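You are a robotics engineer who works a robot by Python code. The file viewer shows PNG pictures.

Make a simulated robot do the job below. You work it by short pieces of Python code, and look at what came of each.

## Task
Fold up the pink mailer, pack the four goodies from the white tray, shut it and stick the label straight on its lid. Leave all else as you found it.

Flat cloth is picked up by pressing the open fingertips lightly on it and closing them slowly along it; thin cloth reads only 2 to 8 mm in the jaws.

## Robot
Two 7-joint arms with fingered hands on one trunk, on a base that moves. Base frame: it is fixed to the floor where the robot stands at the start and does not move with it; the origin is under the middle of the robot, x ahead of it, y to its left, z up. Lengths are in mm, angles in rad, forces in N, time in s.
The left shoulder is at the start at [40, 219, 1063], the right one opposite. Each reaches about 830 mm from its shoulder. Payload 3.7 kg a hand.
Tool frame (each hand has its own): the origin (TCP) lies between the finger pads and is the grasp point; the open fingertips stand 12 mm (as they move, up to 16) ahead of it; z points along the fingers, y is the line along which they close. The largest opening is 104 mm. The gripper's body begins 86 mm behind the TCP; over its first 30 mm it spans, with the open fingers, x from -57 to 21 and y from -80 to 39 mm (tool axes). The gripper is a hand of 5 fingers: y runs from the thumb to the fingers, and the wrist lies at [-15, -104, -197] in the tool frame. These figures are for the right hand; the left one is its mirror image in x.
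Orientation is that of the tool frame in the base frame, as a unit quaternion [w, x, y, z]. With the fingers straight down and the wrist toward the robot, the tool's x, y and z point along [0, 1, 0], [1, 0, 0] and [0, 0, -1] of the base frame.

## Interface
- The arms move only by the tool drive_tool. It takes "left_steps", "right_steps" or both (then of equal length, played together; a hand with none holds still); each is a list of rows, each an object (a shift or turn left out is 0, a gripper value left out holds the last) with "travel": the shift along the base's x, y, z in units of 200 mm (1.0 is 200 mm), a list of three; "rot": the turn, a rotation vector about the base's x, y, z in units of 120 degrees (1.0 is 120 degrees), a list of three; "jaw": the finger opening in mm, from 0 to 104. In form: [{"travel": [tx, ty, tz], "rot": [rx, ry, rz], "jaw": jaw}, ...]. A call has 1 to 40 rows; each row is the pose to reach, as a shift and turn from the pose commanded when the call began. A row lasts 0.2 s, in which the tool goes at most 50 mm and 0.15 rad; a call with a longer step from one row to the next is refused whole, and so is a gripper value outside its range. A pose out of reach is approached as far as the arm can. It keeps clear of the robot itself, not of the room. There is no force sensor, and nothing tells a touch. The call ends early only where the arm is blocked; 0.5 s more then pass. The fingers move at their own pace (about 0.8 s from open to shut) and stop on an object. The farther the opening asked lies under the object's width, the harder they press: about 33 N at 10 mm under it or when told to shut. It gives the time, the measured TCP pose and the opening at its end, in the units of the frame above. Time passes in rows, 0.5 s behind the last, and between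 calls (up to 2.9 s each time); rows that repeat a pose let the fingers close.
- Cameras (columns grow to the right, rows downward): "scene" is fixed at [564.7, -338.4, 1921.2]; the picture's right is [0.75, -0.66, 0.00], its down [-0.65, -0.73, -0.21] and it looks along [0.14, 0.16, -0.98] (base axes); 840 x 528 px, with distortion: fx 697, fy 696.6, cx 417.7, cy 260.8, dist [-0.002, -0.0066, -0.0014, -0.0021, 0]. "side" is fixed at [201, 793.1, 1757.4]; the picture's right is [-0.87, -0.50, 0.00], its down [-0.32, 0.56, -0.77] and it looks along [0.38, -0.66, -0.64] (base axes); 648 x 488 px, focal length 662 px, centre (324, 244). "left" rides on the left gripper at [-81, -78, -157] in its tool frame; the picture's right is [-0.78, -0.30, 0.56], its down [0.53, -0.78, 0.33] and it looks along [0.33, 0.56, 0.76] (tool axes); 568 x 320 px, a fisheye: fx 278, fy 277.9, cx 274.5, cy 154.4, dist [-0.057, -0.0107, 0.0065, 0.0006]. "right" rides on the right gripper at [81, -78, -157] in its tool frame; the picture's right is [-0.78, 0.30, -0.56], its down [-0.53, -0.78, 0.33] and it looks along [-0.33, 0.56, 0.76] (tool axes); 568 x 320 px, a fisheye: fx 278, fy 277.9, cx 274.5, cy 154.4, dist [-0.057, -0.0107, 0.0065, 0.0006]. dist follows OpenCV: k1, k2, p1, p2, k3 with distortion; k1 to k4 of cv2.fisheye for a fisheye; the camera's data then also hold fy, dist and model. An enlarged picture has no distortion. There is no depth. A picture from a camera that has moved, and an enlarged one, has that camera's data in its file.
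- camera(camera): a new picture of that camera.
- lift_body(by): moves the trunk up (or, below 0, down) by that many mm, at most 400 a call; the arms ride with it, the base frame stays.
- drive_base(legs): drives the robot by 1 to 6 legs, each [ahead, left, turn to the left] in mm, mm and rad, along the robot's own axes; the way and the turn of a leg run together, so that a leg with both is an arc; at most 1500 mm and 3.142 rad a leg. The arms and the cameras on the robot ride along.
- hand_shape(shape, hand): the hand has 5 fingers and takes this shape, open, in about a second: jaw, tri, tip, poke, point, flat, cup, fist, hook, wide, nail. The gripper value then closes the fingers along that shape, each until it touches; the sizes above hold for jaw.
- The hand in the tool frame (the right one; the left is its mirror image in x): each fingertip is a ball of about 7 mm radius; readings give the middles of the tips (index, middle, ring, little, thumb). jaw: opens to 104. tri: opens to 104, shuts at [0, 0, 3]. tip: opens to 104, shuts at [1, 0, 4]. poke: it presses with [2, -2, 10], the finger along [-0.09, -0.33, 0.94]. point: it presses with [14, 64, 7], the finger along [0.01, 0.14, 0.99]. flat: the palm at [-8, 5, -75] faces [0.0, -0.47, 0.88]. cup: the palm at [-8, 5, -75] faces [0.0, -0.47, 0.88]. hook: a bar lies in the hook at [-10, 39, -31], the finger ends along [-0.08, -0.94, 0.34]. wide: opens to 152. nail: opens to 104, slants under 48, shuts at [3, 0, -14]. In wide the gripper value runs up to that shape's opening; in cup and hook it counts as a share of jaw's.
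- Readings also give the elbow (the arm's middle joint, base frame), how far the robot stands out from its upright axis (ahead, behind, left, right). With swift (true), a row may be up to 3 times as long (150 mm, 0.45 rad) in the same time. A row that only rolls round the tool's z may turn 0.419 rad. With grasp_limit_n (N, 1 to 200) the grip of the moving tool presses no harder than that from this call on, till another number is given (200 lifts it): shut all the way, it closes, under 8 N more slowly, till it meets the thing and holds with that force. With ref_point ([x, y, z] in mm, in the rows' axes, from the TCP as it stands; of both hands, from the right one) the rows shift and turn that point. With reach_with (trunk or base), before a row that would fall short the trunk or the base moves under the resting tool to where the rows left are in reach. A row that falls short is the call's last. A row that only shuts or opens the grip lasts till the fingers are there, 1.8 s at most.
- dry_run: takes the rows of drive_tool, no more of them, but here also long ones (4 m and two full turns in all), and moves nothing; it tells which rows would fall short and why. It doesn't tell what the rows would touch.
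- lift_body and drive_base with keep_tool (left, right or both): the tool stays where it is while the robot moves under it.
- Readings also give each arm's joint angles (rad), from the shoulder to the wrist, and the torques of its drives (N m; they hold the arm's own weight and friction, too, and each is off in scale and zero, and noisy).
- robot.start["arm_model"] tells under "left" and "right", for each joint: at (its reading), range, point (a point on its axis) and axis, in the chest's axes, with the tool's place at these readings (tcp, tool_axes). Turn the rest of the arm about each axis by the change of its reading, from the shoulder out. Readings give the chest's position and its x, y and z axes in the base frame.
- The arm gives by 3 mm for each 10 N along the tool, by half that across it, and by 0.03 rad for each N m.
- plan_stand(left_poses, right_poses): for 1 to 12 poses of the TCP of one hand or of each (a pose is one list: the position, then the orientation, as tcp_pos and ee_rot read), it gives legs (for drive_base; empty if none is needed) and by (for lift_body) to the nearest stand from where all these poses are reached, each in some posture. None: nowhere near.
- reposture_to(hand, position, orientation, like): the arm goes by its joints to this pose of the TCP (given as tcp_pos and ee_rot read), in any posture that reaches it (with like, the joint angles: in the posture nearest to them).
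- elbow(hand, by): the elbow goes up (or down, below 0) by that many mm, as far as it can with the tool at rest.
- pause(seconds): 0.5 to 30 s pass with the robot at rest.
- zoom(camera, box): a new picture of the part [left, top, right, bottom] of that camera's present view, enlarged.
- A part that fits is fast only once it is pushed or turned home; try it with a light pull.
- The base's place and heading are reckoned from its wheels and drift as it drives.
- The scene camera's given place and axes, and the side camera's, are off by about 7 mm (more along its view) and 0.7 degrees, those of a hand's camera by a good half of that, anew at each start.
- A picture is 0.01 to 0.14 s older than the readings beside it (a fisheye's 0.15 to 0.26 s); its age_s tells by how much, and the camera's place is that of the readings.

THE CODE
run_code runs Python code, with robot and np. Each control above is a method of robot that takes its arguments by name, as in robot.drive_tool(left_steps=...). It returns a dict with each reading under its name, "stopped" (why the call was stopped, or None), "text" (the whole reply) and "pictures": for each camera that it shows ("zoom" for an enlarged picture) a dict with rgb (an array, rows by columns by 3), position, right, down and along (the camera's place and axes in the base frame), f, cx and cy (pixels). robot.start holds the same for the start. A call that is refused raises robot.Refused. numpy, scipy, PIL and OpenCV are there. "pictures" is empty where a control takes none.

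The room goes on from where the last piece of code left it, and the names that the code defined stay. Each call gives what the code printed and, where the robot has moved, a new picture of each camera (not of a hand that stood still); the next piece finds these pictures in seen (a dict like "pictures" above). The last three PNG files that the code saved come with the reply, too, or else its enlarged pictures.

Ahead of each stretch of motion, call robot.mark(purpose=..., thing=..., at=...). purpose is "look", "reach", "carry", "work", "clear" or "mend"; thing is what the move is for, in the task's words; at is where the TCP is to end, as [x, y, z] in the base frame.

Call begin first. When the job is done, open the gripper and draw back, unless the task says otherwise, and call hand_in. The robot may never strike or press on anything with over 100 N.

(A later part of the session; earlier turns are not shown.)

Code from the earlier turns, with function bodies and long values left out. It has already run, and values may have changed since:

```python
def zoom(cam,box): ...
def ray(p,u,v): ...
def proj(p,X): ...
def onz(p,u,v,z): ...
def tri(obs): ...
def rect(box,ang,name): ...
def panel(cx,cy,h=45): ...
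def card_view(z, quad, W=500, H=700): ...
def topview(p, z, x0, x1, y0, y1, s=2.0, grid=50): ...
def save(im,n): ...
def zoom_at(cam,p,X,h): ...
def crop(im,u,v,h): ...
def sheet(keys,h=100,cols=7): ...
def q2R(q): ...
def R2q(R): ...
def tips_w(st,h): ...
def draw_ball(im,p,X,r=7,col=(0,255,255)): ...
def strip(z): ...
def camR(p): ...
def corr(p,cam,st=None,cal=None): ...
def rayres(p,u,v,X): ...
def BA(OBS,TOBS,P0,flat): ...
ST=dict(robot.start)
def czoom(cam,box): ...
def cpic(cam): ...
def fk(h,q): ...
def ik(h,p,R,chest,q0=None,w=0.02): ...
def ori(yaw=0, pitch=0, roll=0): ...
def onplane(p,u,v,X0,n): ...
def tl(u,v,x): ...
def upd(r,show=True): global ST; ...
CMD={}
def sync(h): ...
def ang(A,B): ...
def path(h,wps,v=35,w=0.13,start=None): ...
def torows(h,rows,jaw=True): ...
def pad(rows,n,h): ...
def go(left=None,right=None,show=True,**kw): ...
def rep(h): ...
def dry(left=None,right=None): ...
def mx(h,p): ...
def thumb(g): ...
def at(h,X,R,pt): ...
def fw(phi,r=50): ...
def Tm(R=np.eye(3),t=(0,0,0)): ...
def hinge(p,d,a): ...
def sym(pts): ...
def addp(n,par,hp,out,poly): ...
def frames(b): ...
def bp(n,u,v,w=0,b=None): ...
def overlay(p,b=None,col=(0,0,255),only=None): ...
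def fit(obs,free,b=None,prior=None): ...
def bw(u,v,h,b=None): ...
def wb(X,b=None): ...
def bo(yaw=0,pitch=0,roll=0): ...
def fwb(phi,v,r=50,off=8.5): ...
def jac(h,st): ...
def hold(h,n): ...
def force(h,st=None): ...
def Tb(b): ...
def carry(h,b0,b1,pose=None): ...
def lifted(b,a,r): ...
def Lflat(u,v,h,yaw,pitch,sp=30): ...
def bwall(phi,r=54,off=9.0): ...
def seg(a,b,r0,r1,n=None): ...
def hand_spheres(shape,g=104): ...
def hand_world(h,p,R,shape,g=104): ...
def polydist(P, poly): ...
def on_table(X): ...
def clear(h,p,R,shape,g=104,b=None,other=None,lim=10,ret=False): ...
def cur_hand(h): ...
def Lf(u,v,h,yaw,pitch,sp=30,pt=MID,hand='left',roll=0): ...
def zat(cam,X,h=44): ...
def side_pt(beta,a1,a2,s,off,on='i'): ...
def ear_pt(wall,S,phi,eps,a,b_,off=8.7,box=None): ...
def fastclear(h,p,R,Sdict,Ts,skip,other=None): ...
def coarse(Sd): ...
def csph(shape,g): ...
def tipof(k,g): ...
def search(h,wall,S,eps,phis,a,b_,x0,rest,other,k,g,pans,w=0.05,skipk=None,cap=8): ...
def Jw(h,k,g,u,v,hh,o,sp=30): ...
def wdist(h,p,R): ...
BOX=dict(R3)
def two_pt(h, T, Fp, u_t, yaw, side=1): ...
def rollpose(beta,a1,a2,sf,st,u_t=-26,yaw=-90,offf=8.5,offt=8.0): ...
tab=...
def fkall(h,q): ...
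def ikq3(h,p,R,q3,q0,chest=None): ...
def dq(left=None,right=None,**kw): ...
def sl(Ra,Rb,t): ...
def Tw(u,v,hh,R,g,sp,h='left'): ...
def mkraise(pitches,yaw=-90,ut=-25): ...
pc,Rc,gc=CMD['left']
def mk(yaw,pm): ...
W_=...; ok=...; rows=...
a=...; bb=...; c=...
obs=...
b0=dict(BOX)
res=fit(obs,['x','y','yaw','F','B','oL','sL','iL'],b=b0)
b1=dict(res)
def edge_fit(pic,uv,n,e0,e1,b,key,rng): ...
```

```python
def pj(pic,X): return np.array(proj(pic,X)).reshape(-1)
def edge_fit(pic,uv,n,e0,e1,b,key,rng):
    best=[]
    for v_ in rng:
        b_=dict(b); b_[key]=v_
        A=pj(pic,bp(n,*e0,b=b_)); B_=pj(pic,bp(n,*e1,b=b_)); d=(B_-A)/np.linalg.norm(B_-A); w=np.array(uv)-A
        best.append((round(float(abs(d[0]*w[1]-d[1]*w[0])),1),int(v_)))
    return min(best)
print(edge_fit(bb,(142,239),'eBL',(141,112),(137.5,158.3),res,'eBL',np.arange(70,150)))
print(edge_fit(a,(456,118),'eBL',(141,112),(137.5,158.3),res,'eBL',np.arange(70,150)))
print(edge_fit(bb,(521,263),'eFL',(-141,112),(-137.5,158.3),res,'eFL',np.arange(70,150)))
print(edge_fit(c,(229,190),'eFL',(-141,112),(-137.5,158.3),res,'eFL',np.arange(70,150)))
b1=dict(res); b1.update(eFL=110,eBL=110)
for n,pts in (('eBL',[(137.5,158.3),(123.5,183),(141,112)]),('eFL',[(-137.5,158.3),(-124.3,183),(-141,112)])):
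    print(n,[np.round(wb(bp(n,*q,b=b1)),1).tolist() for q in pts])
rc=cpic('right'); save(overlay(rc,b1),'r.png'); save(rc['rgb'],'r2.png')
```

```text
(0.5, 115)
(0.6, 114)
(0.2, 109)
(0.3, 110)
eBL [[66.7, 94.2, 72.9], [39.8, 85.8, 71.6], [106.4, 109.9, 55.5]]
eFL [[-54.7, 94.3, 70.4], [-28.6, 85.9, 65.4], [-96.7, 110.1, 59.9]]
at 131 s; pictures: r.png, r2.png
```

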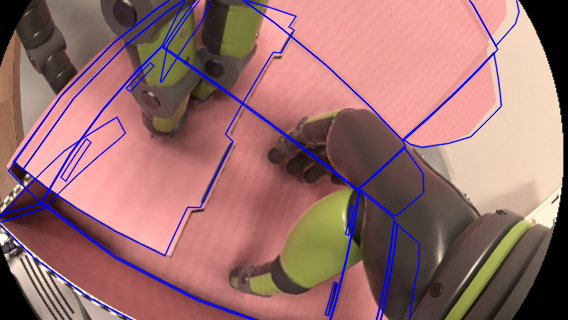

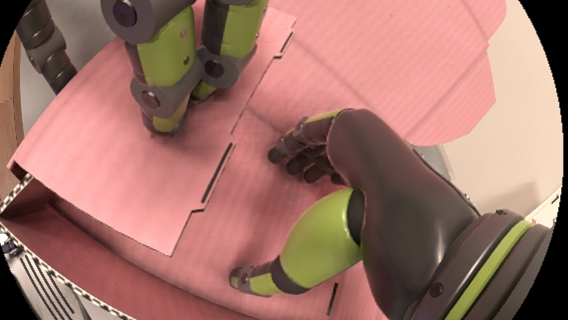

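```python
BOX.update({k:float(res[k]) for k in ['x','y','yaw','F','B','oL','sL','iL']}); BOX.update(eFL=110,eBL=115,lid=4)
a=czoom('scene',[200,0,460,190]); save(overlay(a),'a.png')
bb=czoom('side',[170,150,350,330]); save(overlay(bb),'b.png')
print(np.round(wb(bp('tuck',349.8,0)),1))
```

```text
[190.9  -0.  245.1]
at 131 s; pictures: a.png, b.png
```

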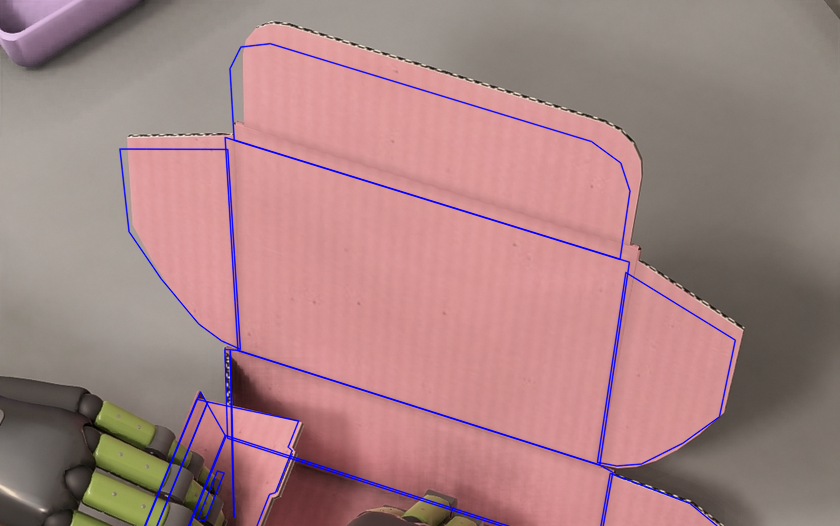

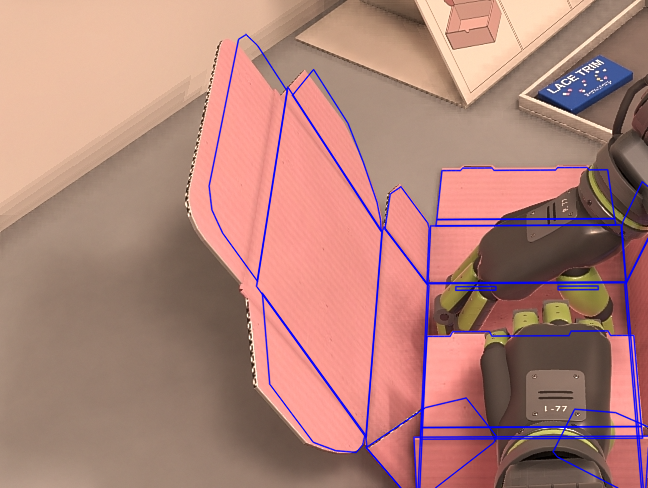

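```python
BOX.update(lid=0.3,B=61.5)
def Etop(ph): return 76+273.8*np.cos(np.radians(ph)),273.8*np.sin(np.radians(ph))
vv=-12
WR=[Jw('right','m',80,46,-29,40,(0,1,0),35),Jw('right','m',80,100,-25,170,(0,10,0),48),Jw('right','m',80,172,vv,262,(0,16,0),48),Jw('right','m',80,215,vv,268,(0,14,0),40),Jw('right','m',80,230,vv,250,(0,12,0),25),Jw('right','m',80,224,vv,223,(0,10,0),20)]
for ph,pi in ((66,12),(74,16),(82,20),(88.5,24)):
    eu,eh=Etop(ph); WR.append(Jw('right','m',80,eu+9.5+18*np.tan(np.radians(pi))*0.5,vv,eh-18,(0,pi,0),20))
rows=path('right',WR); print(len(rows),dq(right=rows))
for i,(p,R_,g) in enumerate(rows):
    mv=wb(p+R_@tipof('m',g)); b_=dict(BOX)
    if i>=len(rows)-7: b_['B']=max(61.5,np.degrees(np.arccos((mv[0]-12-76)/273.8)))
    print(i,np.round(mv),round(wdist('right',p,R_)),clear('right',p,R_,'jaw',g,b=b_,other=cur_hand('left'),lim=18))
```

```text
18 every row is in reach
0 [ 45. -29.  26.] 411 
1 [ 50. -29.  62.] 406 
2 [ 66. -28. 105.] 410 
3 [ 88. -26. 148.] 424 
4 [110. -23. 188.] 441 
5 [136. -18. 229.] 465 
6 [166. -13. 259.] 492 
7 [202. -12. 267.] 532 
8 [226. -12. 259.] 560 
9 [229. -12. 237.] 563 i/tuck:13 r/tuck:16 m/tuck:16
10 [223. -12. 223.] 558 i/tuck:3 l/tuck:7 r/tuck:11 m/tuck:13
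11 [205. -12. 230.] 537 i/tuck:-1 l/tuck:2 r/tuck:6 m/tuck:9
12 [187. -12. 237.] 515 i/tuck:-2 l/tuck:1 r/tuck:6 m/tuck:9
13 [170. -12. 243.] 493 i/tuck:-3 l/tuck:1 r/tuck:5 m/tuck:8
14 [152. -12. 248.] 470 i/tuck:-3 l/tuck:0 r/tuck:4 m/tuck:7
15 [134. -12. 252.] 447 i/tuck:-4 l/tuck:-0 r/tuck:4 m/tuck:7
16 [115. -12. 254.] 423 i/tuck:-5 l/tuck:-2 r/tuck:3 m/tuck:6
17 [ 97. -12. 256.] 398 i/tuck:-6 l/tuck:-2 r/tuck:2 m/tuck:5
at 131 s; pictures: scene, side
```

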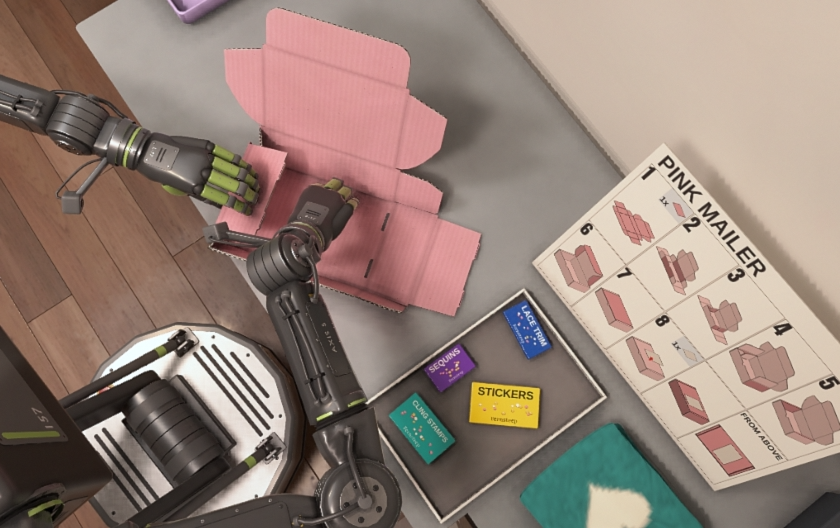

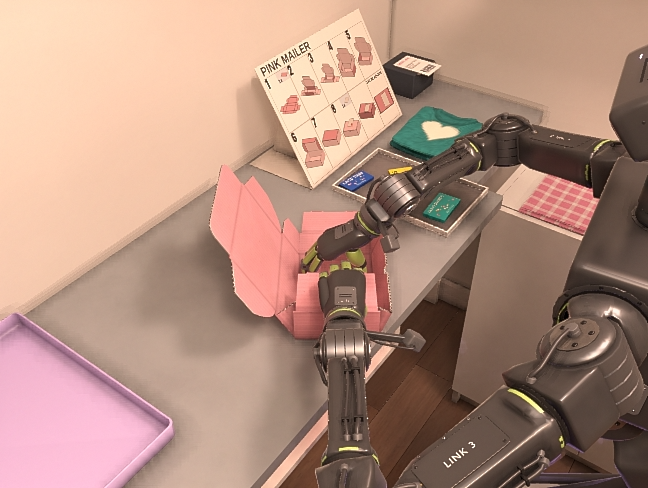

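```python
eu,eh=Etop(87); WR[-1]=Jw('right','m',80,eu+14,vv,eh-18,(0,22,0),20)
robot.mark(purpose='work',thing='pink mailer back wall',at=[float(x) for x in WR[-1][0]])
r=go(right=path('right',WR)); rep('left')
a=czoom('scene',[180,110,320,270]); save(a['rgb'],'a.png')
bb=czoom('side',[265,250,405,355]); save(bb['rgb'],'b.png')
c=czoom('left',[220,90,460,320]); save(c['rgb'],'c.png')
```

```text
right at [690.7, 27.3, 1102.5] err [-0.2  2.9 -1.5] rot err [-0.1  0.1  0.2] gap 79.1 q [1.567, 0.45, -1.255, 1.81, 0.88, -1.171, 0.883] tau [16.75, -1.52, 7.49, -0.22, -0.58, 0.56, 0.06] t 134.9
left at [569.3, 65.3, 941.5] err [0.8 0.6 3.9] rot err [-0.2 -0.3  0.1] gap 30.8 q [1.007, 1.093, -1.33, 2.159, 1.255, -0.216, -0.047] tau [9.92, 1.93, 6.2, 2.72, 0.03, 0.39, 0.28] t 134.9
at 135 s; pictures: scene, right, left, side, a.png, b.png, c.png
```

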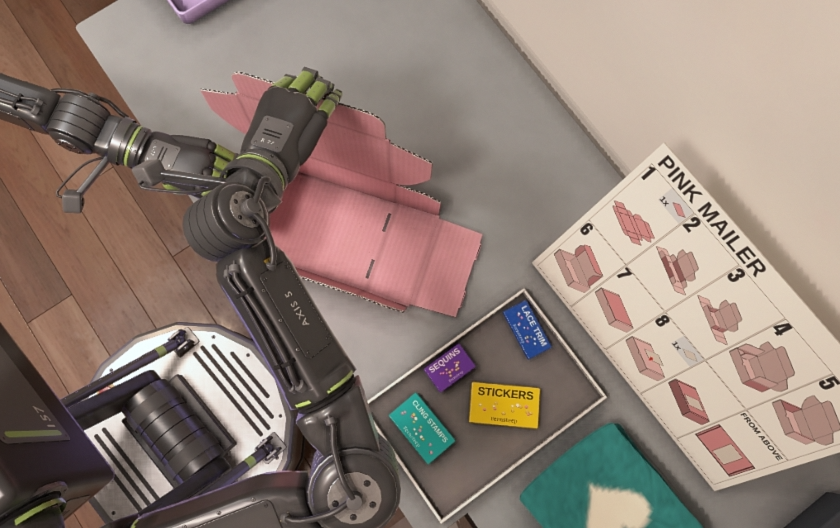

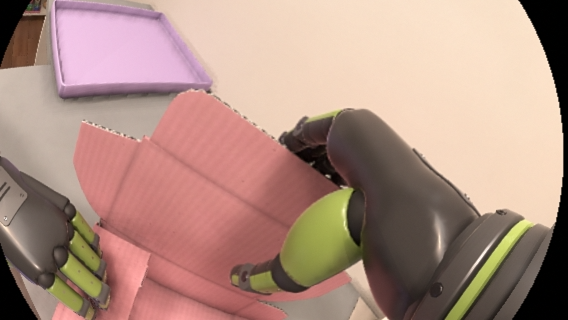

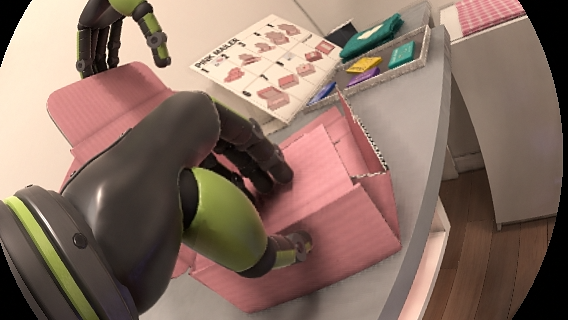

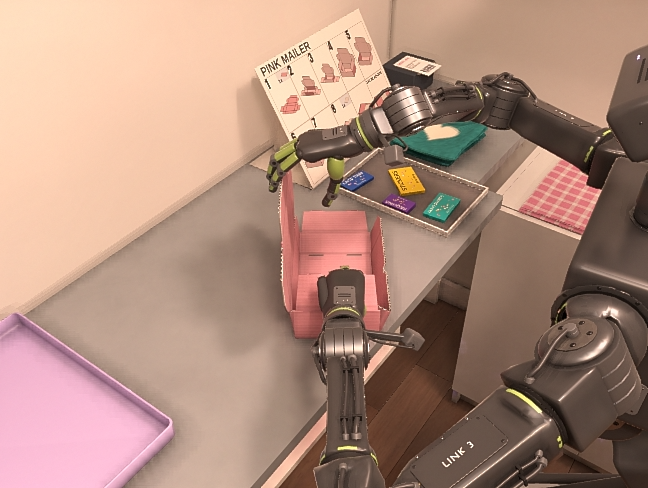

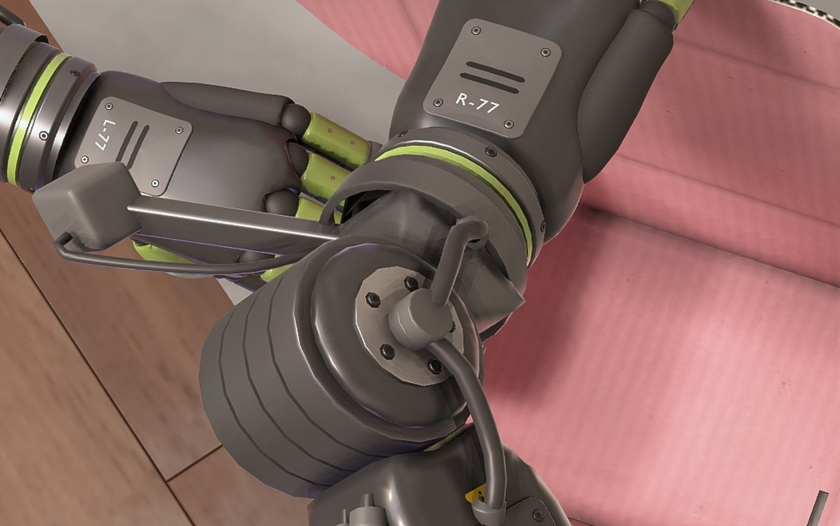

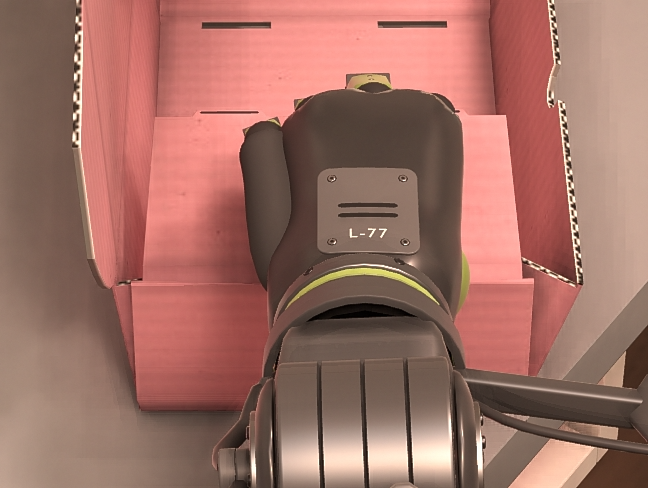

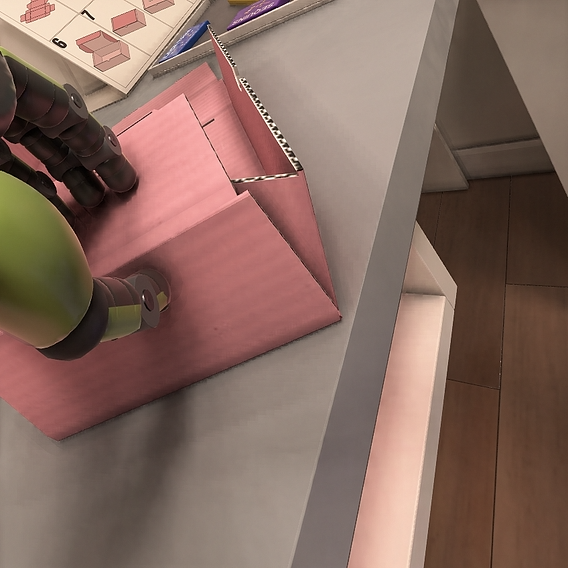

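```python
print([ (k,np.round(wb(v),1).tolist()) for k,v in zip('imrlt',tips_w(ST,'left'))]); print(ST['left_fingertips']); force('left')
obs=[(bb,156,118,'iL',(68.4,257.2)),(bb,508,115,'iL',(-68.4,257.2)),(bb,532,279,'oL',(-75.7,185)),(bb,131,283,'oL',(75.7,185)),(bb,138,410,'oL',(75.7,116)),(bb,580,286,'F',(-142.4,113.5)),(bb,113,286,'B',(142.3,113.3)),
(c,186,94,'iL',(-68.4,257.2)),(c,247,190,'oL',(-75.7,185)),(c,341,319,'oL',(-75.7,116)),(c,302,171,'F',(-142.4,113.5)),(c,209,22,'F',(-142.4,-113.5)),(c,59,440,'oL',(75.7,116))]
b0=dict(BOX); b0.update(B=85)
res=fit(obs,['x','y','yaw','F','B','oL','sL','iL'],b=b0)
print(edge_fit(bb,(521,259),'eFL',(-141,112),(-137.5,158.3),res,'eFL',np.arange(70,150)),edge_fit(c,(232,180),'eFL',(-141,112),(-137.5,158.3),res,'eFL',np.arange(70,150)))
b1=dict(res); b1.update(eFL=112,eBL=92)
save(overlay(cpic('scene'),b1),'s.png'); rc=czoom('right',[40,180,240,320]); save(rc['rgb'],'r.png'); save(overlay(bb,b1),'b.png')
```

```text
[('i', [-31.4, 79.0, 86.7]), ('m', [-14.3, 75.9, 87.7]), ('r', [1.3, 84.8, 86.2]), ('l', [16.5, 89.1, 98.4]), ('t', [-25.0, 118.4, 59.5])]
[[-5.8, 17.6, 3.5], [11.4, 20.4, 4.4], [26.8, 12.1, 0.3], [42.0, 15.6, -12.2], [0.0, -30.4, 2.2]]
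left wrist residual [0.06, -0.48, -0.01] min-norm F [-1.5  0.3 -1.9]
{'x': np.float64(639.2), 'y': np.float64(-6.4), 'yaw': np.float64(29.9), 'F': np.float64(73.8), 'B': np.float64(83.2), 'oL': np.float64(91.0), 'sL': np.float64(70.5), 'iL': np.float64(0.9)} res [0.7 1.2 0.1 0.9 1.5 0.8 0.1 0.2 2.6 2.6 2.7 8.4 0.3]
(0.2, 114) (0.0, 120)
at 135 s; pictures: s.png, r.png, b.png
```

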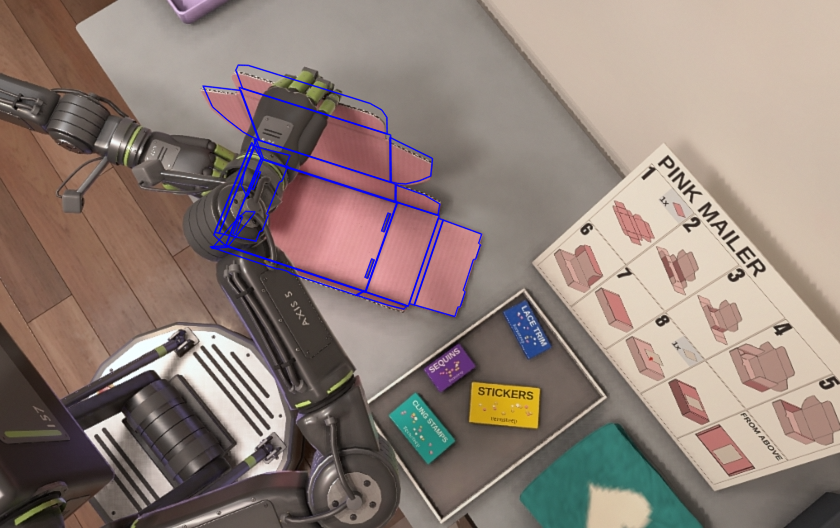

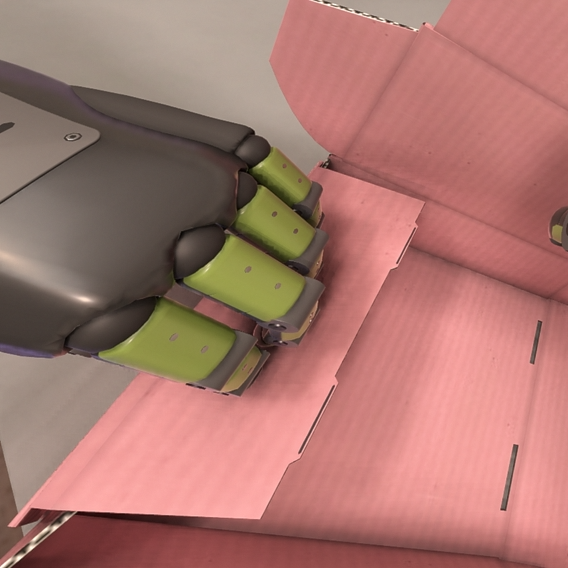

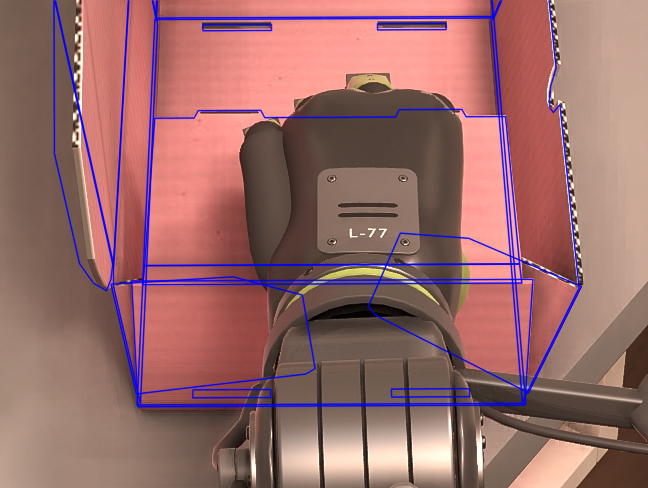

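```python
BOX.update({k:float(res[k]) for k in ['x','y','yaw','F','B','oL','sL','iL']}); BOX.update(eFL=115,eBL=90,lid=3)
def rollg(beta,a1,a2,sf,g,yaw=-90,u_t=-26,offt=8.0):
    # thumb height chosen so that the tips' distance suits opening g
    best=min(np.arange(15,66,0.5),key=lambda st:abs(rollpose(beta,a1,a2,sf,st,u_t,yaw,offt=offt)[2]-g))
    p,R_,_,pi=rollpose(beta,a1,a2,sf,best,u_t,yaw,offt=offt); return p,R_,g,pi,best
for t in [(91,74,0,47),(91,82,5,47),(91,88,12,47),(91,92,25,46),(91,95,40,46)]:
    for g in (58,):
        x=rollg(*t,g); print(t,g,np.round(wb(x[0]),1),round(x[3],1),x[4])
print(np.round(wb(CMD['left'][0]),1))
```

```text
(91, 74, 0, 47) 58 [-26.   94.4  71.9] 36.2 49.5
(91, 82, 5, 47) 58 [-26.   92.3  63.9] 30.3 44.5
(91, 88, 12, 47) 58 [-26.   91.7  53.7] 28.0 35.5
(91, 92, 25, 46) 58 [-26.   93.7  36.8] 32.9 16.0
(91, 95, 40, 46) 58 [-26.   96.7  29.8] 26.2 15.0
[-25.8  96.8  75.3]
at 135 s; pictures: none, as the robot has not moved
```

```python
W_=[(*rollg(91,72,0,47,58)[:3],3),(*rollg(91,82,5,48,58)[:3],5),(*rollg(91,88,12,49,58)[:3],5)]
pc,Rc,gc=CMD['left']
rows=[(pc+np.array([0,0,2.]),Rc,58)]*2+path('left',W_,start=(pc+np.array([0,0,2.]),Rc,58)); print(len(rows),[round(x,1) for x in rollg(91,88,12,49,58)[3:]],dq(left=rows))
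robot.mark(purpose='work',thing='pink mailer left inner wall',at=[float(x) for x in W_[-1][0]])
r=go(left=rows)
print([ (k,np.round(wb(v),1).tolist()) for k,v in zip('imrlt',tips_w(ST,'left'))]); print(ST['left_fingertips'])
rc=czoom('right',[40,180,240,320]); save(rc['rgb'],'r.png')
bb=czoom('side',[265,250,405,355]); save(bb['rgb'],'b.png')
c=czoom('left',[220,90,460,320]); save(c['rgb'],'c.png')
```

```text
8 [np.float64(24.6), np.float64(39.0)] every row is in reach
left at [573.7, 58.1, 921.3] err [ 2.2 -1.   3.7] rot err [-0.4 -0.6 -0.1] gap 59.4 q [1.016, 0.991, -1.267, 2.143, 1.121, -0.504, 0.119] tau [9.16, 3.03, 4.2, 2.38, 0.09, -0.82, 0.3] t 137.0
[('i', [-31.4, 54.2, 70.8]), ('m', [-13.9, 52.5, 71.3]), ('r', [1.8, 55.1, 73.6]), ('l', [18.2, 59.3, 87.3]), ('t', [-24.5, 121.9, 40.6])]
[[-6.6, 36.1, 3.9], [10.9, 37.8, 4.3], [26.6, 36.3, 1.1], [43.0, 38.3, -12.9], [-0.1, -38.0, 2.4]]
at 137 s; pictures: scene, left, side, r.png, b.png, c.png
```

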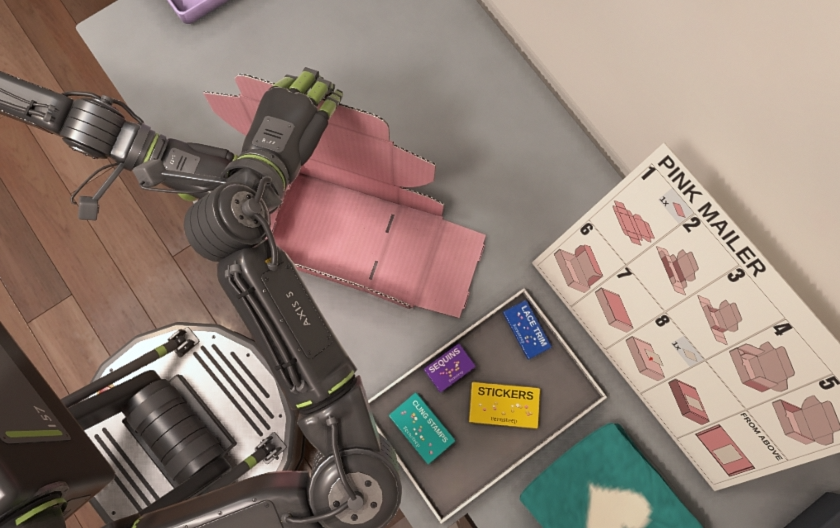

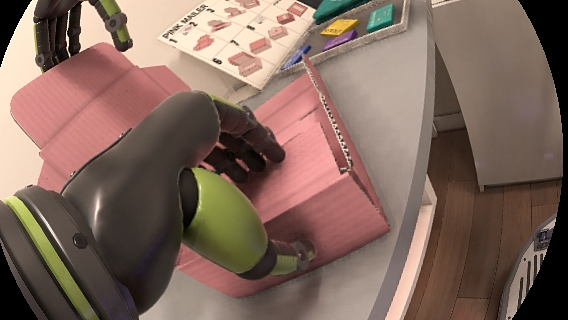

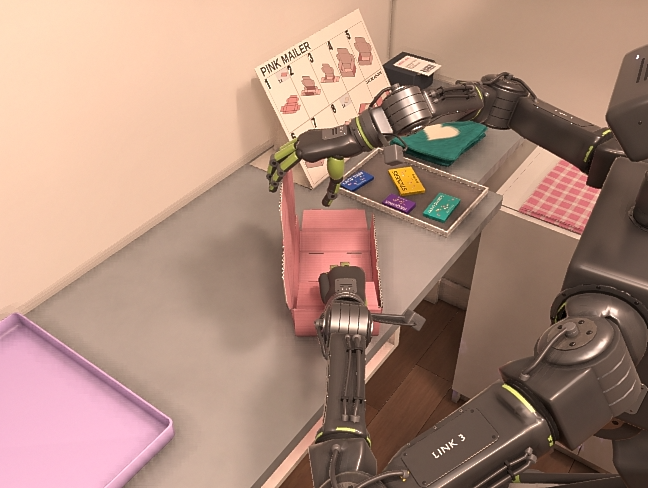

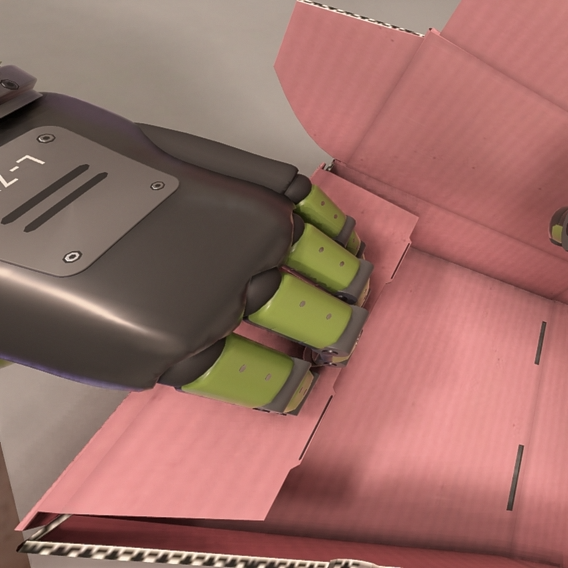

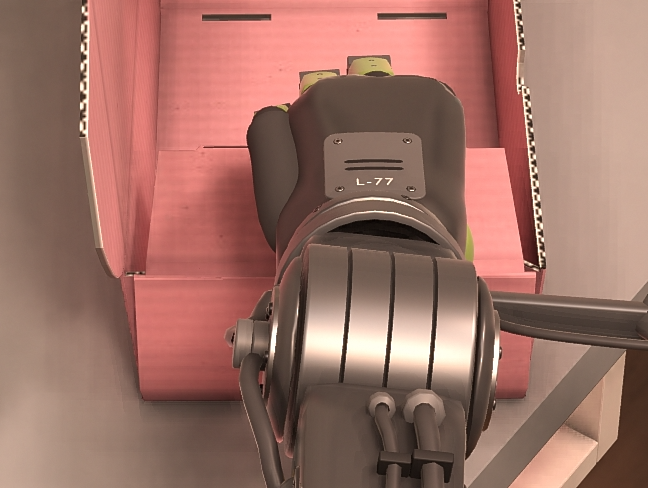

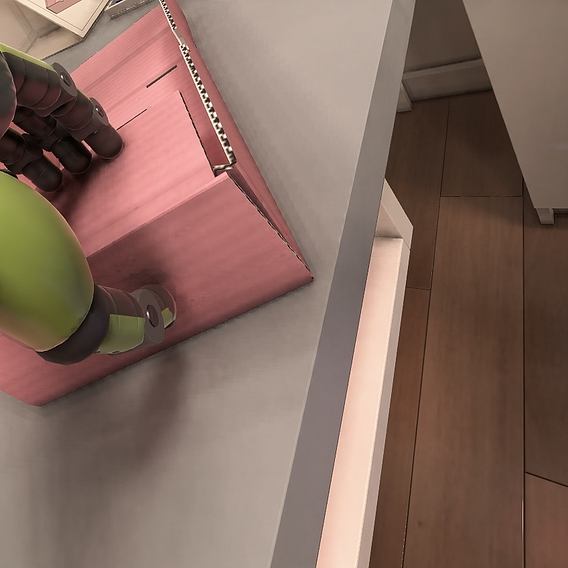

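```python
obs=[(bb,159,150,'iL',(68.4,257.2)),(bb,505,149,'iL',(-68.4,257.2)),(bb,536,277,'oL',(-75.7,185)),(bb,134,279,'oL',(75.7,185)),(bb,141,400,'oL',(75.7,116)),(bb,525,398,'oL',(-75.7,116)),(bb,543,268,'F',(-142.4,113.5)),(bb,121,277,'B',(142.3,113.3)),
(c,180,90,'iL',(-68.4,257.2)),(c,226,174,'oL',(-75.7,185)),(c,313,279,'oL',(-75.7,116)),(c,234,165,'F',(-142.4,113.5)),(c,41,406,'oL',(75.7,116)),(rc,418,218,'iL',(68.4,257.2)),(rc,264,520,'iL',(-68.4,257.2)),(rc,14,530,'oL',(-75.7,185))]
b0=dict(BOX); b0.update(B=85,F=85,sL=90)
res=fit(obs,['x','y','yaw','F','B','oL','sL','iL'],b=b0)
print(edge_fit(rc,(66,515),'eFL',(-141,112),(-137.5,158.3),res,'eFL',np.arange(70,150)))
b1=dict(res); b1.update(eFL=110,eBL=92)
save(overlay(cpic('scene'),b1),'s.png'); save(overlay(rc,b1),'r.png'); save(overlay(bb,b1),'b.png')
```

```text
{'x': np.float64(641.0), 'y': np.float64(-9.8), 'yaw': np.float64(30.0), 'F': np.float64(87.2), 'B': np.float64(85.5), 'oL': np.float64(90.9), 'sL': np.float64(91.4), 'iL': np.float64(-1.0)} res [0.8 1.2 2.4 2.1 1.1 0.5 3.5 0.4 1.4 2.5 3.2 3.4 1.3 2.2 3.4 0.8]
(0.1, 134)
at 137 s; pictures: s.png, r.png, b.png
```

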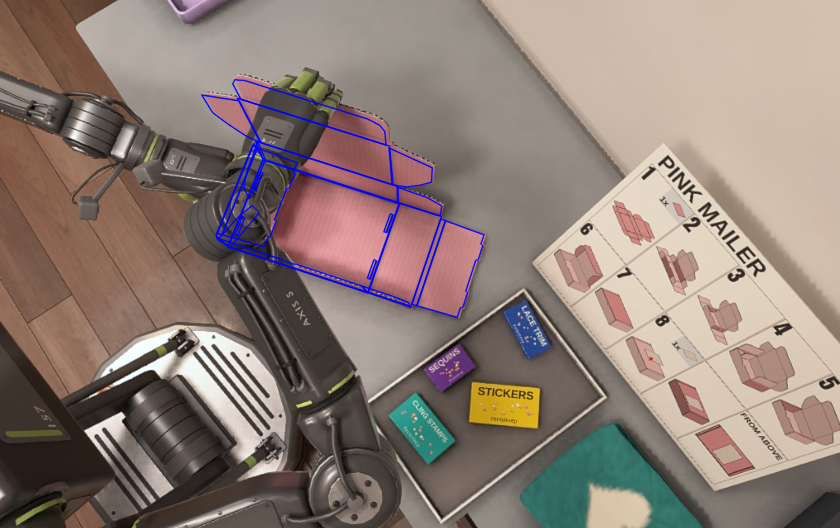

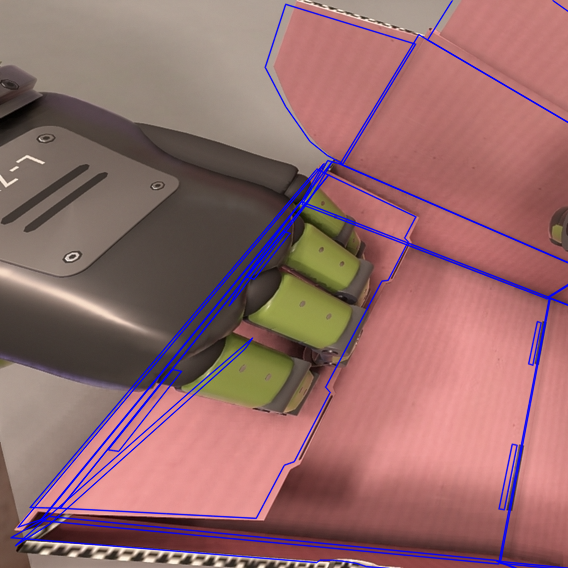

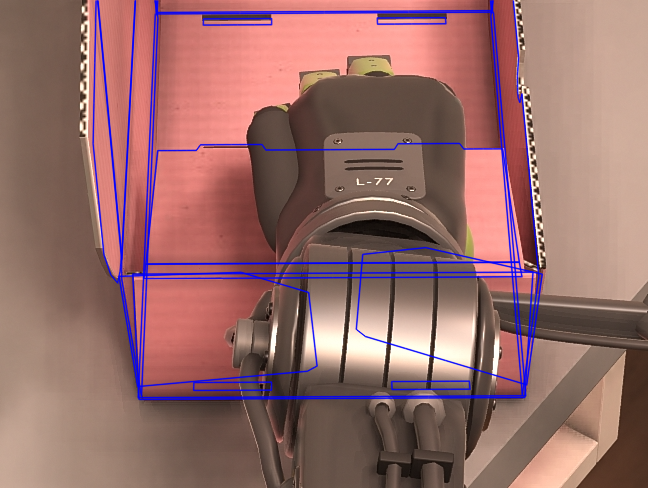

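```python
BOX.update({k:float(res[k]) for k in ['x','y','yaw','F','B','oL','sL','iL']}); BOX.update(eFL=110,eBL=90,lid=3)
tb=[(91,100,10,50,38),(91,108,20,49,36),(91,112,33,48,33),(91,106,54,47,29),(90,97,76,46,25),(90,90,90,46,24)]
W_=[]
for t in tb:
    p,R_,g,pi=rollpose(*t,u_t=-22); b_=dict(BOX); b_.update(oL=t[0],sL=t[1],iL=t[2],eFL=90)
    print(t,np.round(wb(p),1),round(g,1),round(pi,1),clear('left',p,R_,'jaw',g,b=b_,other=cur_hand('right'),lim=5))
    W_.append((p,R_,g,5))
rows=path('left',W_); print([round(x[2]) for x in rows],dq(left=rows))
print([ (k,np.round(wb(v),1).tolist()) for k,v in zip('imrlt',tips_w(ST,'left'))])
```

```text
(91, 100, 10, 50, 38) [-22.   90.2  49.6] 54.5 17.3 t/oL:-1 m/iL:0 i/iL:0 t/eFL:2 r/iL:4
(91, 108, 20, 49, 36) [-22.   92.9  41. ] 45.5 6.8 t/oL:-1 m/iL:0 i/iL:0 t/eFL:2 r/iL:3
(91, 112, 33, 48, 33) [-22.   97.3  33.9] 35.4 -1.6 t/oL:-1 m/iL:0 i/iL:0 t/eFL:2 r/iL:3 t/sL:4
(91, 106, 54, 47, 29) [-22.  102.2  29. ] 25.3 -4.8 t/oL:-1 i/iL:0 m/iL:0 r/iL:2 t/eFL:2
(90, 97, 76, 46, 25) [-22.  107.7  26.2] 15.2 -1.6 t/oL:-1 i/iL:-0 m/iL:0 r/iL:2 t/eFL:3 l/iL:5
(90, 90, 90, 46, 24) [-22.  110.5  25.5] 9.7 -0.7 t/oL:-1 i/iL:0 m/iL:0 r/iL:1 l/iL:3 t/eFL:3 i/eFL:4 m/eFL:4
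[56, 53, 49, 44, 38, 32, 26, 18, 10] every row is in reach
[('i', [-31.1, 58.1, 70.8]), ('m', [-13.7, 56.4, 71.3]), ('r', [2.0, 59.0, 73.6]), ('l', [18.4, 63.1, 87.3]), ('t', [-24.2, 125.8, 40.6])]
at 137 s; pictures: scene, side
```

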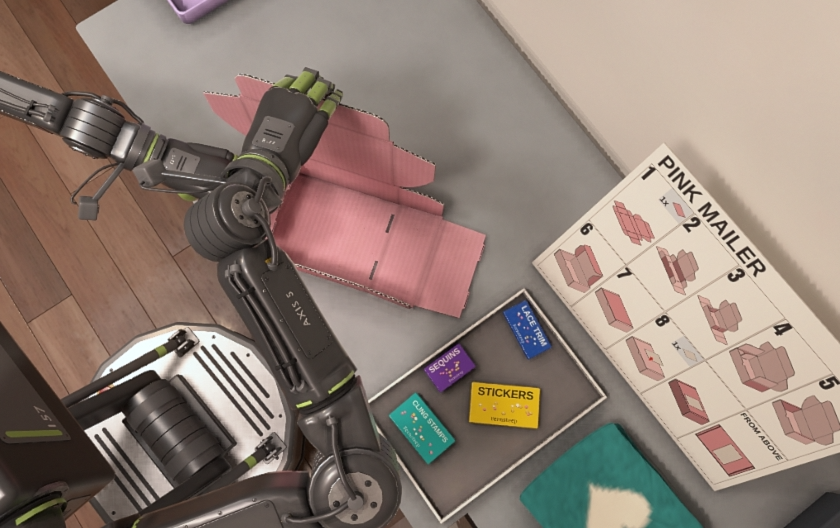

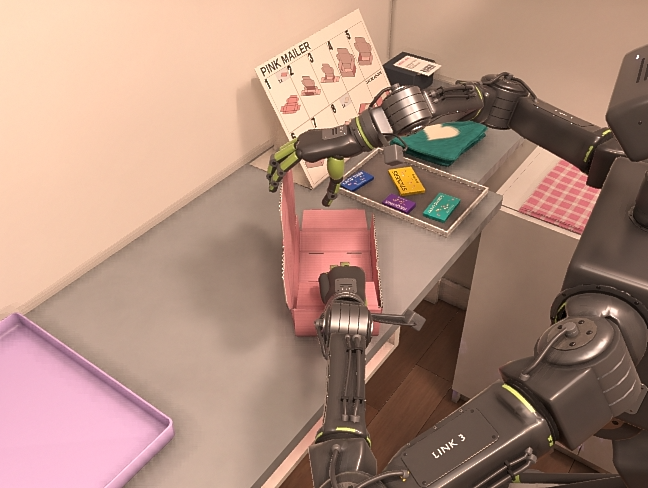

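```python
def qjaw(rows,g0,step=3.3):
    out=[];g=g0
    for i,(p,R_,j) in enumerate(rows):
        if abs(j-g)>=step: g=j
        out.append((p,R_,g))
    return out
dv=bw(0,1.5,0)-bw(0,0,0)
W2=[(p+dv,R_,g,3.6) for p,R_,g,_ in W_]
rows=qjaw(path('left',W2,w=0.07),58); pe,Re,_=rows[-1]; rows+=[(pe,Re,0)]
print([round(x[2]) for x in rows])
robot.mark(purpose='work',thing='pink mailer left inner wall',at=[float(x) for x in pe])
r=go(left=rows)
print([ (k,np.round(wb(v),1).tolist()) for k,v in zip('imrlt',tips_w(ST,'left'))]); print(ST['left_fingertips'])
rc=czoom('right',[40,180,240,320]); save(rc['rgb'],'r.png')
bb=czoom('side',[265,250,405,355]); save(bb['rgb'],'b.png')
c=czoom('left',[220,60,460,300]); save(c['rgb'],'c.png')
```

```text
[58, 58, 52, 48, 45, 41, 37, 32, 27, 22, 16, 10, 0]
left at [569.9, 70.3, 905.2] err [ 4.  -5.9 17.4] rot err [-1.4 -1.5  0. ] gap 26.3 q [1.22, 0.819, -1.332, 2.049, 1.232, -1.0, 0.175] tau [0.95, 3.39, -4.41, -0.76, 0.33, -3.77, -0.06] t 140.0
[('i', [-27.1, 84.4, 40.0]), ('m', [-10.6, 84.2, 40.9]), ('r', [5.4, 85.1, 44.4]), ('l', [21.1, 85.4, 55.6]), ('t', [-23.4, 110.7, 44.7])]
[[-5.6, 20.4, 3.3], [10.9, 20.7, 2.6], [26.9, 19.8, -0.8], [42.8, 19.8, -11.8], [-1.8, -5.8, -1.9]]
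at 140 s; pictures: scene, left, side, r.png, b.png, c.png
```

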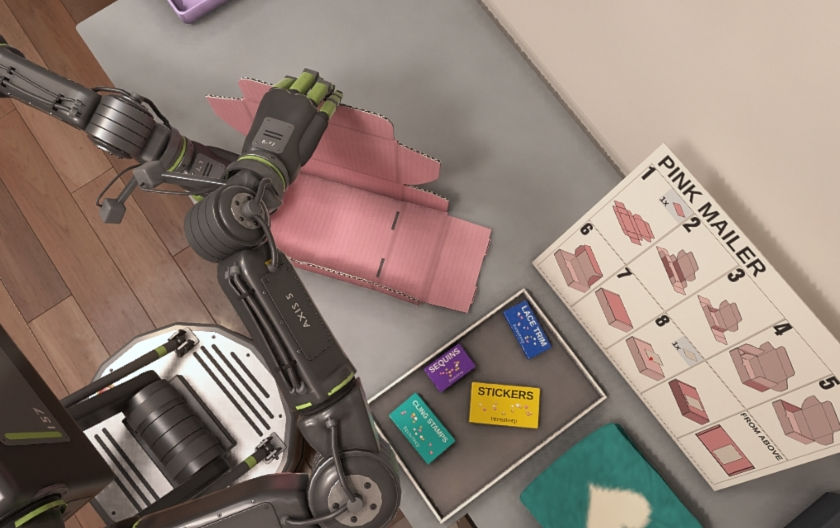

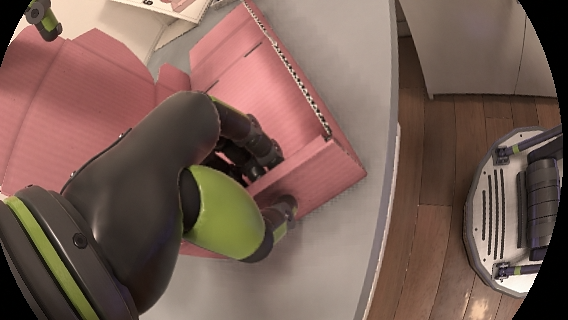

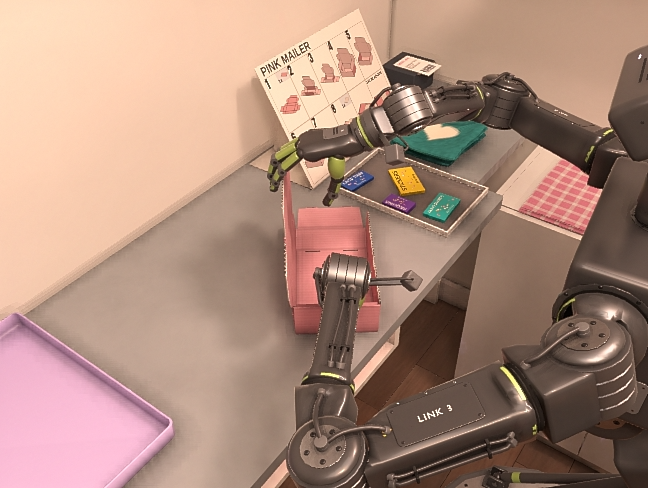

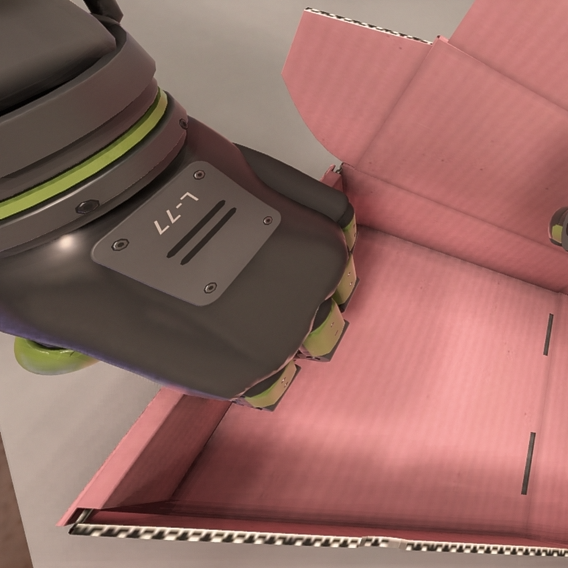

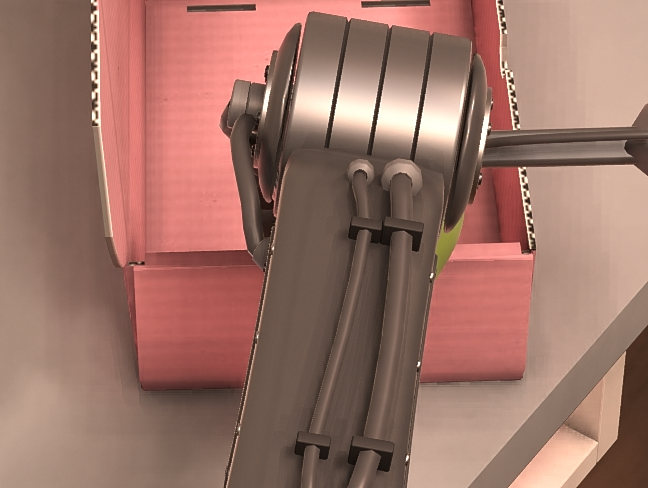

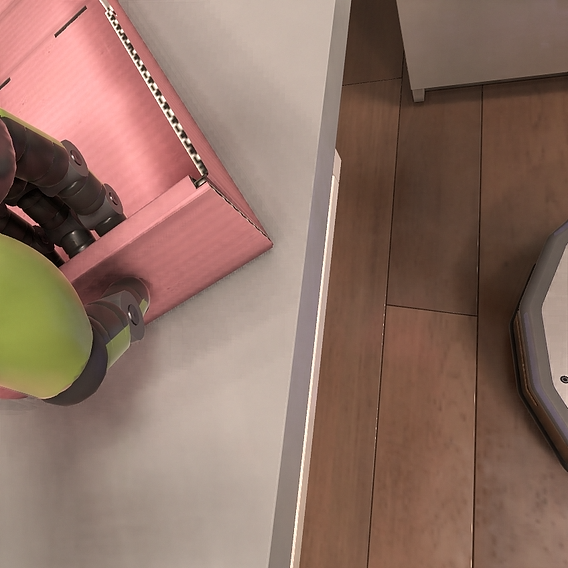

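```python
print(r['text'][:1500])
obs=[(bb,532,254,'oL',(-75.7,185)),(bb,134,267,'oL',(75.7,185)),(bb,141,390,'oL',(75.7,116)),(bb,524,379,'oL',(-75.7,116)),(bb,535,250,'F',(-142.4,113.5)),(bb,123,266,'B',(142.3,113.3)),
(bb,521,242,'iL',(-71,193)),(bb,145,253,'iL',(71,193)),
(c,207,183,'oL',(-75.7,185)),(c,273,244,'oL',(-75.7,116)),(c,188,176,'iL',(-71,193)),(rc,170,501,'iL',(-68.4,257.2)),(rc,58,524,'oL',(-75.7,185)),(rc,93,509,'iL',(-71,193))]
b0=dict(BOX); b0.update(B=86,F=88,sL=90,iL=90)
res=fit(obs,['x','y','yaw','F','B','oL','sL','iL'],b=b0)
print(np.round(wb(bp('iL',-68,257.2,b=res),res),1),np.round(wb(bp('iL',-68,193,b=res),res),1))
rz=czoom('right',[55,255,135,315]); save(rz['rgb'],'r.png'); save(overlay(rz,res,only=['base','iL','oL']),'r2.png')
```

```text
t: 140.0
left_tcp_pos: [569.9, 70.3, 905.2]
left_ee_rot: [0.009, 0.966, 0.259, 0.008]
left_finger_gap: 26.3
left_shape: jaw
left_fingertips: [[-5.6, 20.4, 3.3], [10.9, 20.7, 2.6], [26.9, 19.8, -0.8], [42.8, 19.8, -11.8], [-1.8, -5.8, -1.9]]
left_joint angles: [1.22, 0.819, -1.332, 2.049, 1.232, -1.0, 0.175]
left_joint torques: [0.95, 3.39, -4.41, -0.76, 0.33, -3.77, -0.06]
left_elbow: [400.8, 435.9, 1078.2]
right_tcp_pos: [688.3, 25.2, 1103.4]
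right_ee_rot: [0.094, 0.49, 0.851, 0.164]
right_finger_gap: 79.1
right_shape: jaw
right_fingertips: [[6.3, 47.5, 4.0], [-10.8, 46.8, 3.1], [-26.6, 46.7, 1.2], [-43.4, 49.1, -15.1], [0.4, -47.8, 3.0]]
right_joint angles: [1.567, 0.45, -1.257, 1.808, 0.881, -1.171, 0.88]
right_joint torques: [16.48, -0.76, 7.56, -0.19, -0.66, 0.67, 0.05]
right_elbow: [472.8, -340.6, 1158.0]
left joints allow a turn about the tool's z of: [2.094, -2.618]
trunk travel left (down, up): [-392.0, 79.0]
robot x, y, heading: [139.5, -2.0, -0.003]
stands out: [615.0, 351.0, 505.0, 408.0]
chest position: [141.8, -0.2, 1152.6]
chest axes: [[1.0, -0.0035, -0.0003], [0.0035, 1.0, 0.0006], [0.0003, -0.0006, 1.0]]
{'x': np.float64(648.8), 'y': np.float64(-14.9), 'yaw': np.float64(32.3), 'F': np.float64(87.9), 'B': np.float64(85.7), 'oL': np.float64(89.7), 'sL': np.float64(77.0), 'iL': np.float64(80.7)} res [0.6 0.4 0.7 1.5 1.6 0.8 1.4 0.3 3.5 3.6 2.8 1.5 0.3 1.7]
[-67.6  84.4   9.8] [-67.6 109.   68.8]
at 140 s; pictures: r.png, r2.png
```

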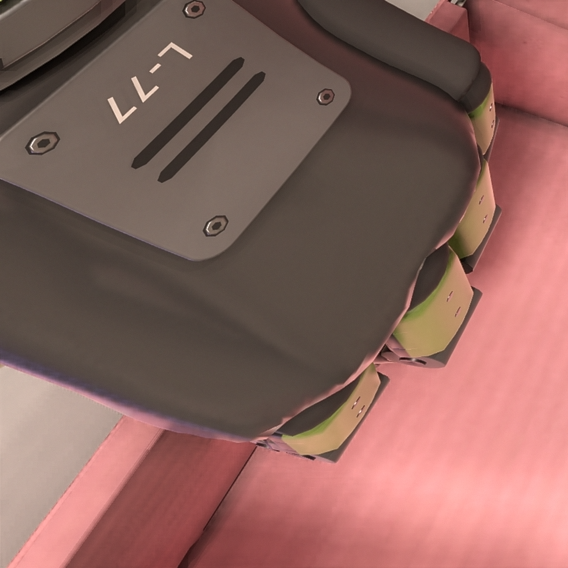

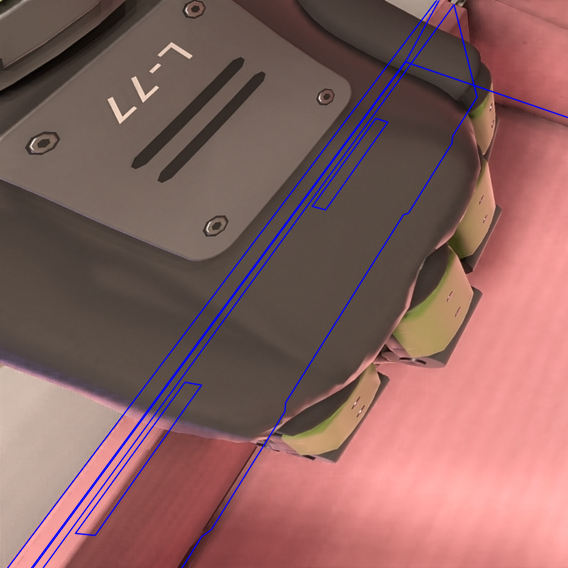

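```python
BOX.update({k:float(res[k]) for k in ['x','y','yaw','F','B','oL','sL','iL']}); BOX.update(eFL=95,eBL=90)
pm=np.array(ST['left_tcp_pos']); Rm=q2R(ST['left_ee_rot'])
rows=path('left',[(pm+np.array([0,0,1.0]),bo(-90,0),0,7)])+[(pm+np.array([0,0,1.0]),bo(-90,0),0)]*2
robot.mark(purpose='work',thing='pink mailer left inner wall',at=[float(x) for x in pm])
r=go(left=rows)
print([ (k,np.round(wb(v),1).tolist()) for k,v in zip('imrlt',tips_w(ST,'left'))]); print(ST['left_fingertips'])
rc=czoom('right',[40,180,240,320]); save(overlay(rc,only=['base']),'r.png')
bb=czoom('side',[265,250,405,355]); save(overlay(bb,only=['base','oL']),'b.png')
c=czoom('left',[220,60,460,300]); save(c['rgb'],'c.png')
```

```text
left at [570.0, 68.4, 907.5] err [ 0.1 -1.9  1.3] rot err [-0.2 -0.2  0. ] gap 20.9 q [1.232, 0.801, -1.328, 2.058, 1.208, -1.04, 0.246] tau [13.66, -0.59, 6.42, 2.0, 0.11, -0.08, 0.29] t 141.3
[('i', [-30.7, 94.2, 42.5]), ('m', [-10.9, 93.8, 42.6]), ('r', [4.9, 94.3, 45.5]), ('l', [19.4, 96.4, 57.4]), ('t', [-24.0, 119.9, 46.3])]
[[-8.5, 18.2, 2.8], [11.3, 18.7, 2.7], [27.1, 18.2, -0.2], [41.6, 16.1, -12.1], [-1.8, -7.4, -1.1]]
at 141 s; pictures: scene, left, side, r.png, b.png, c.png
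```

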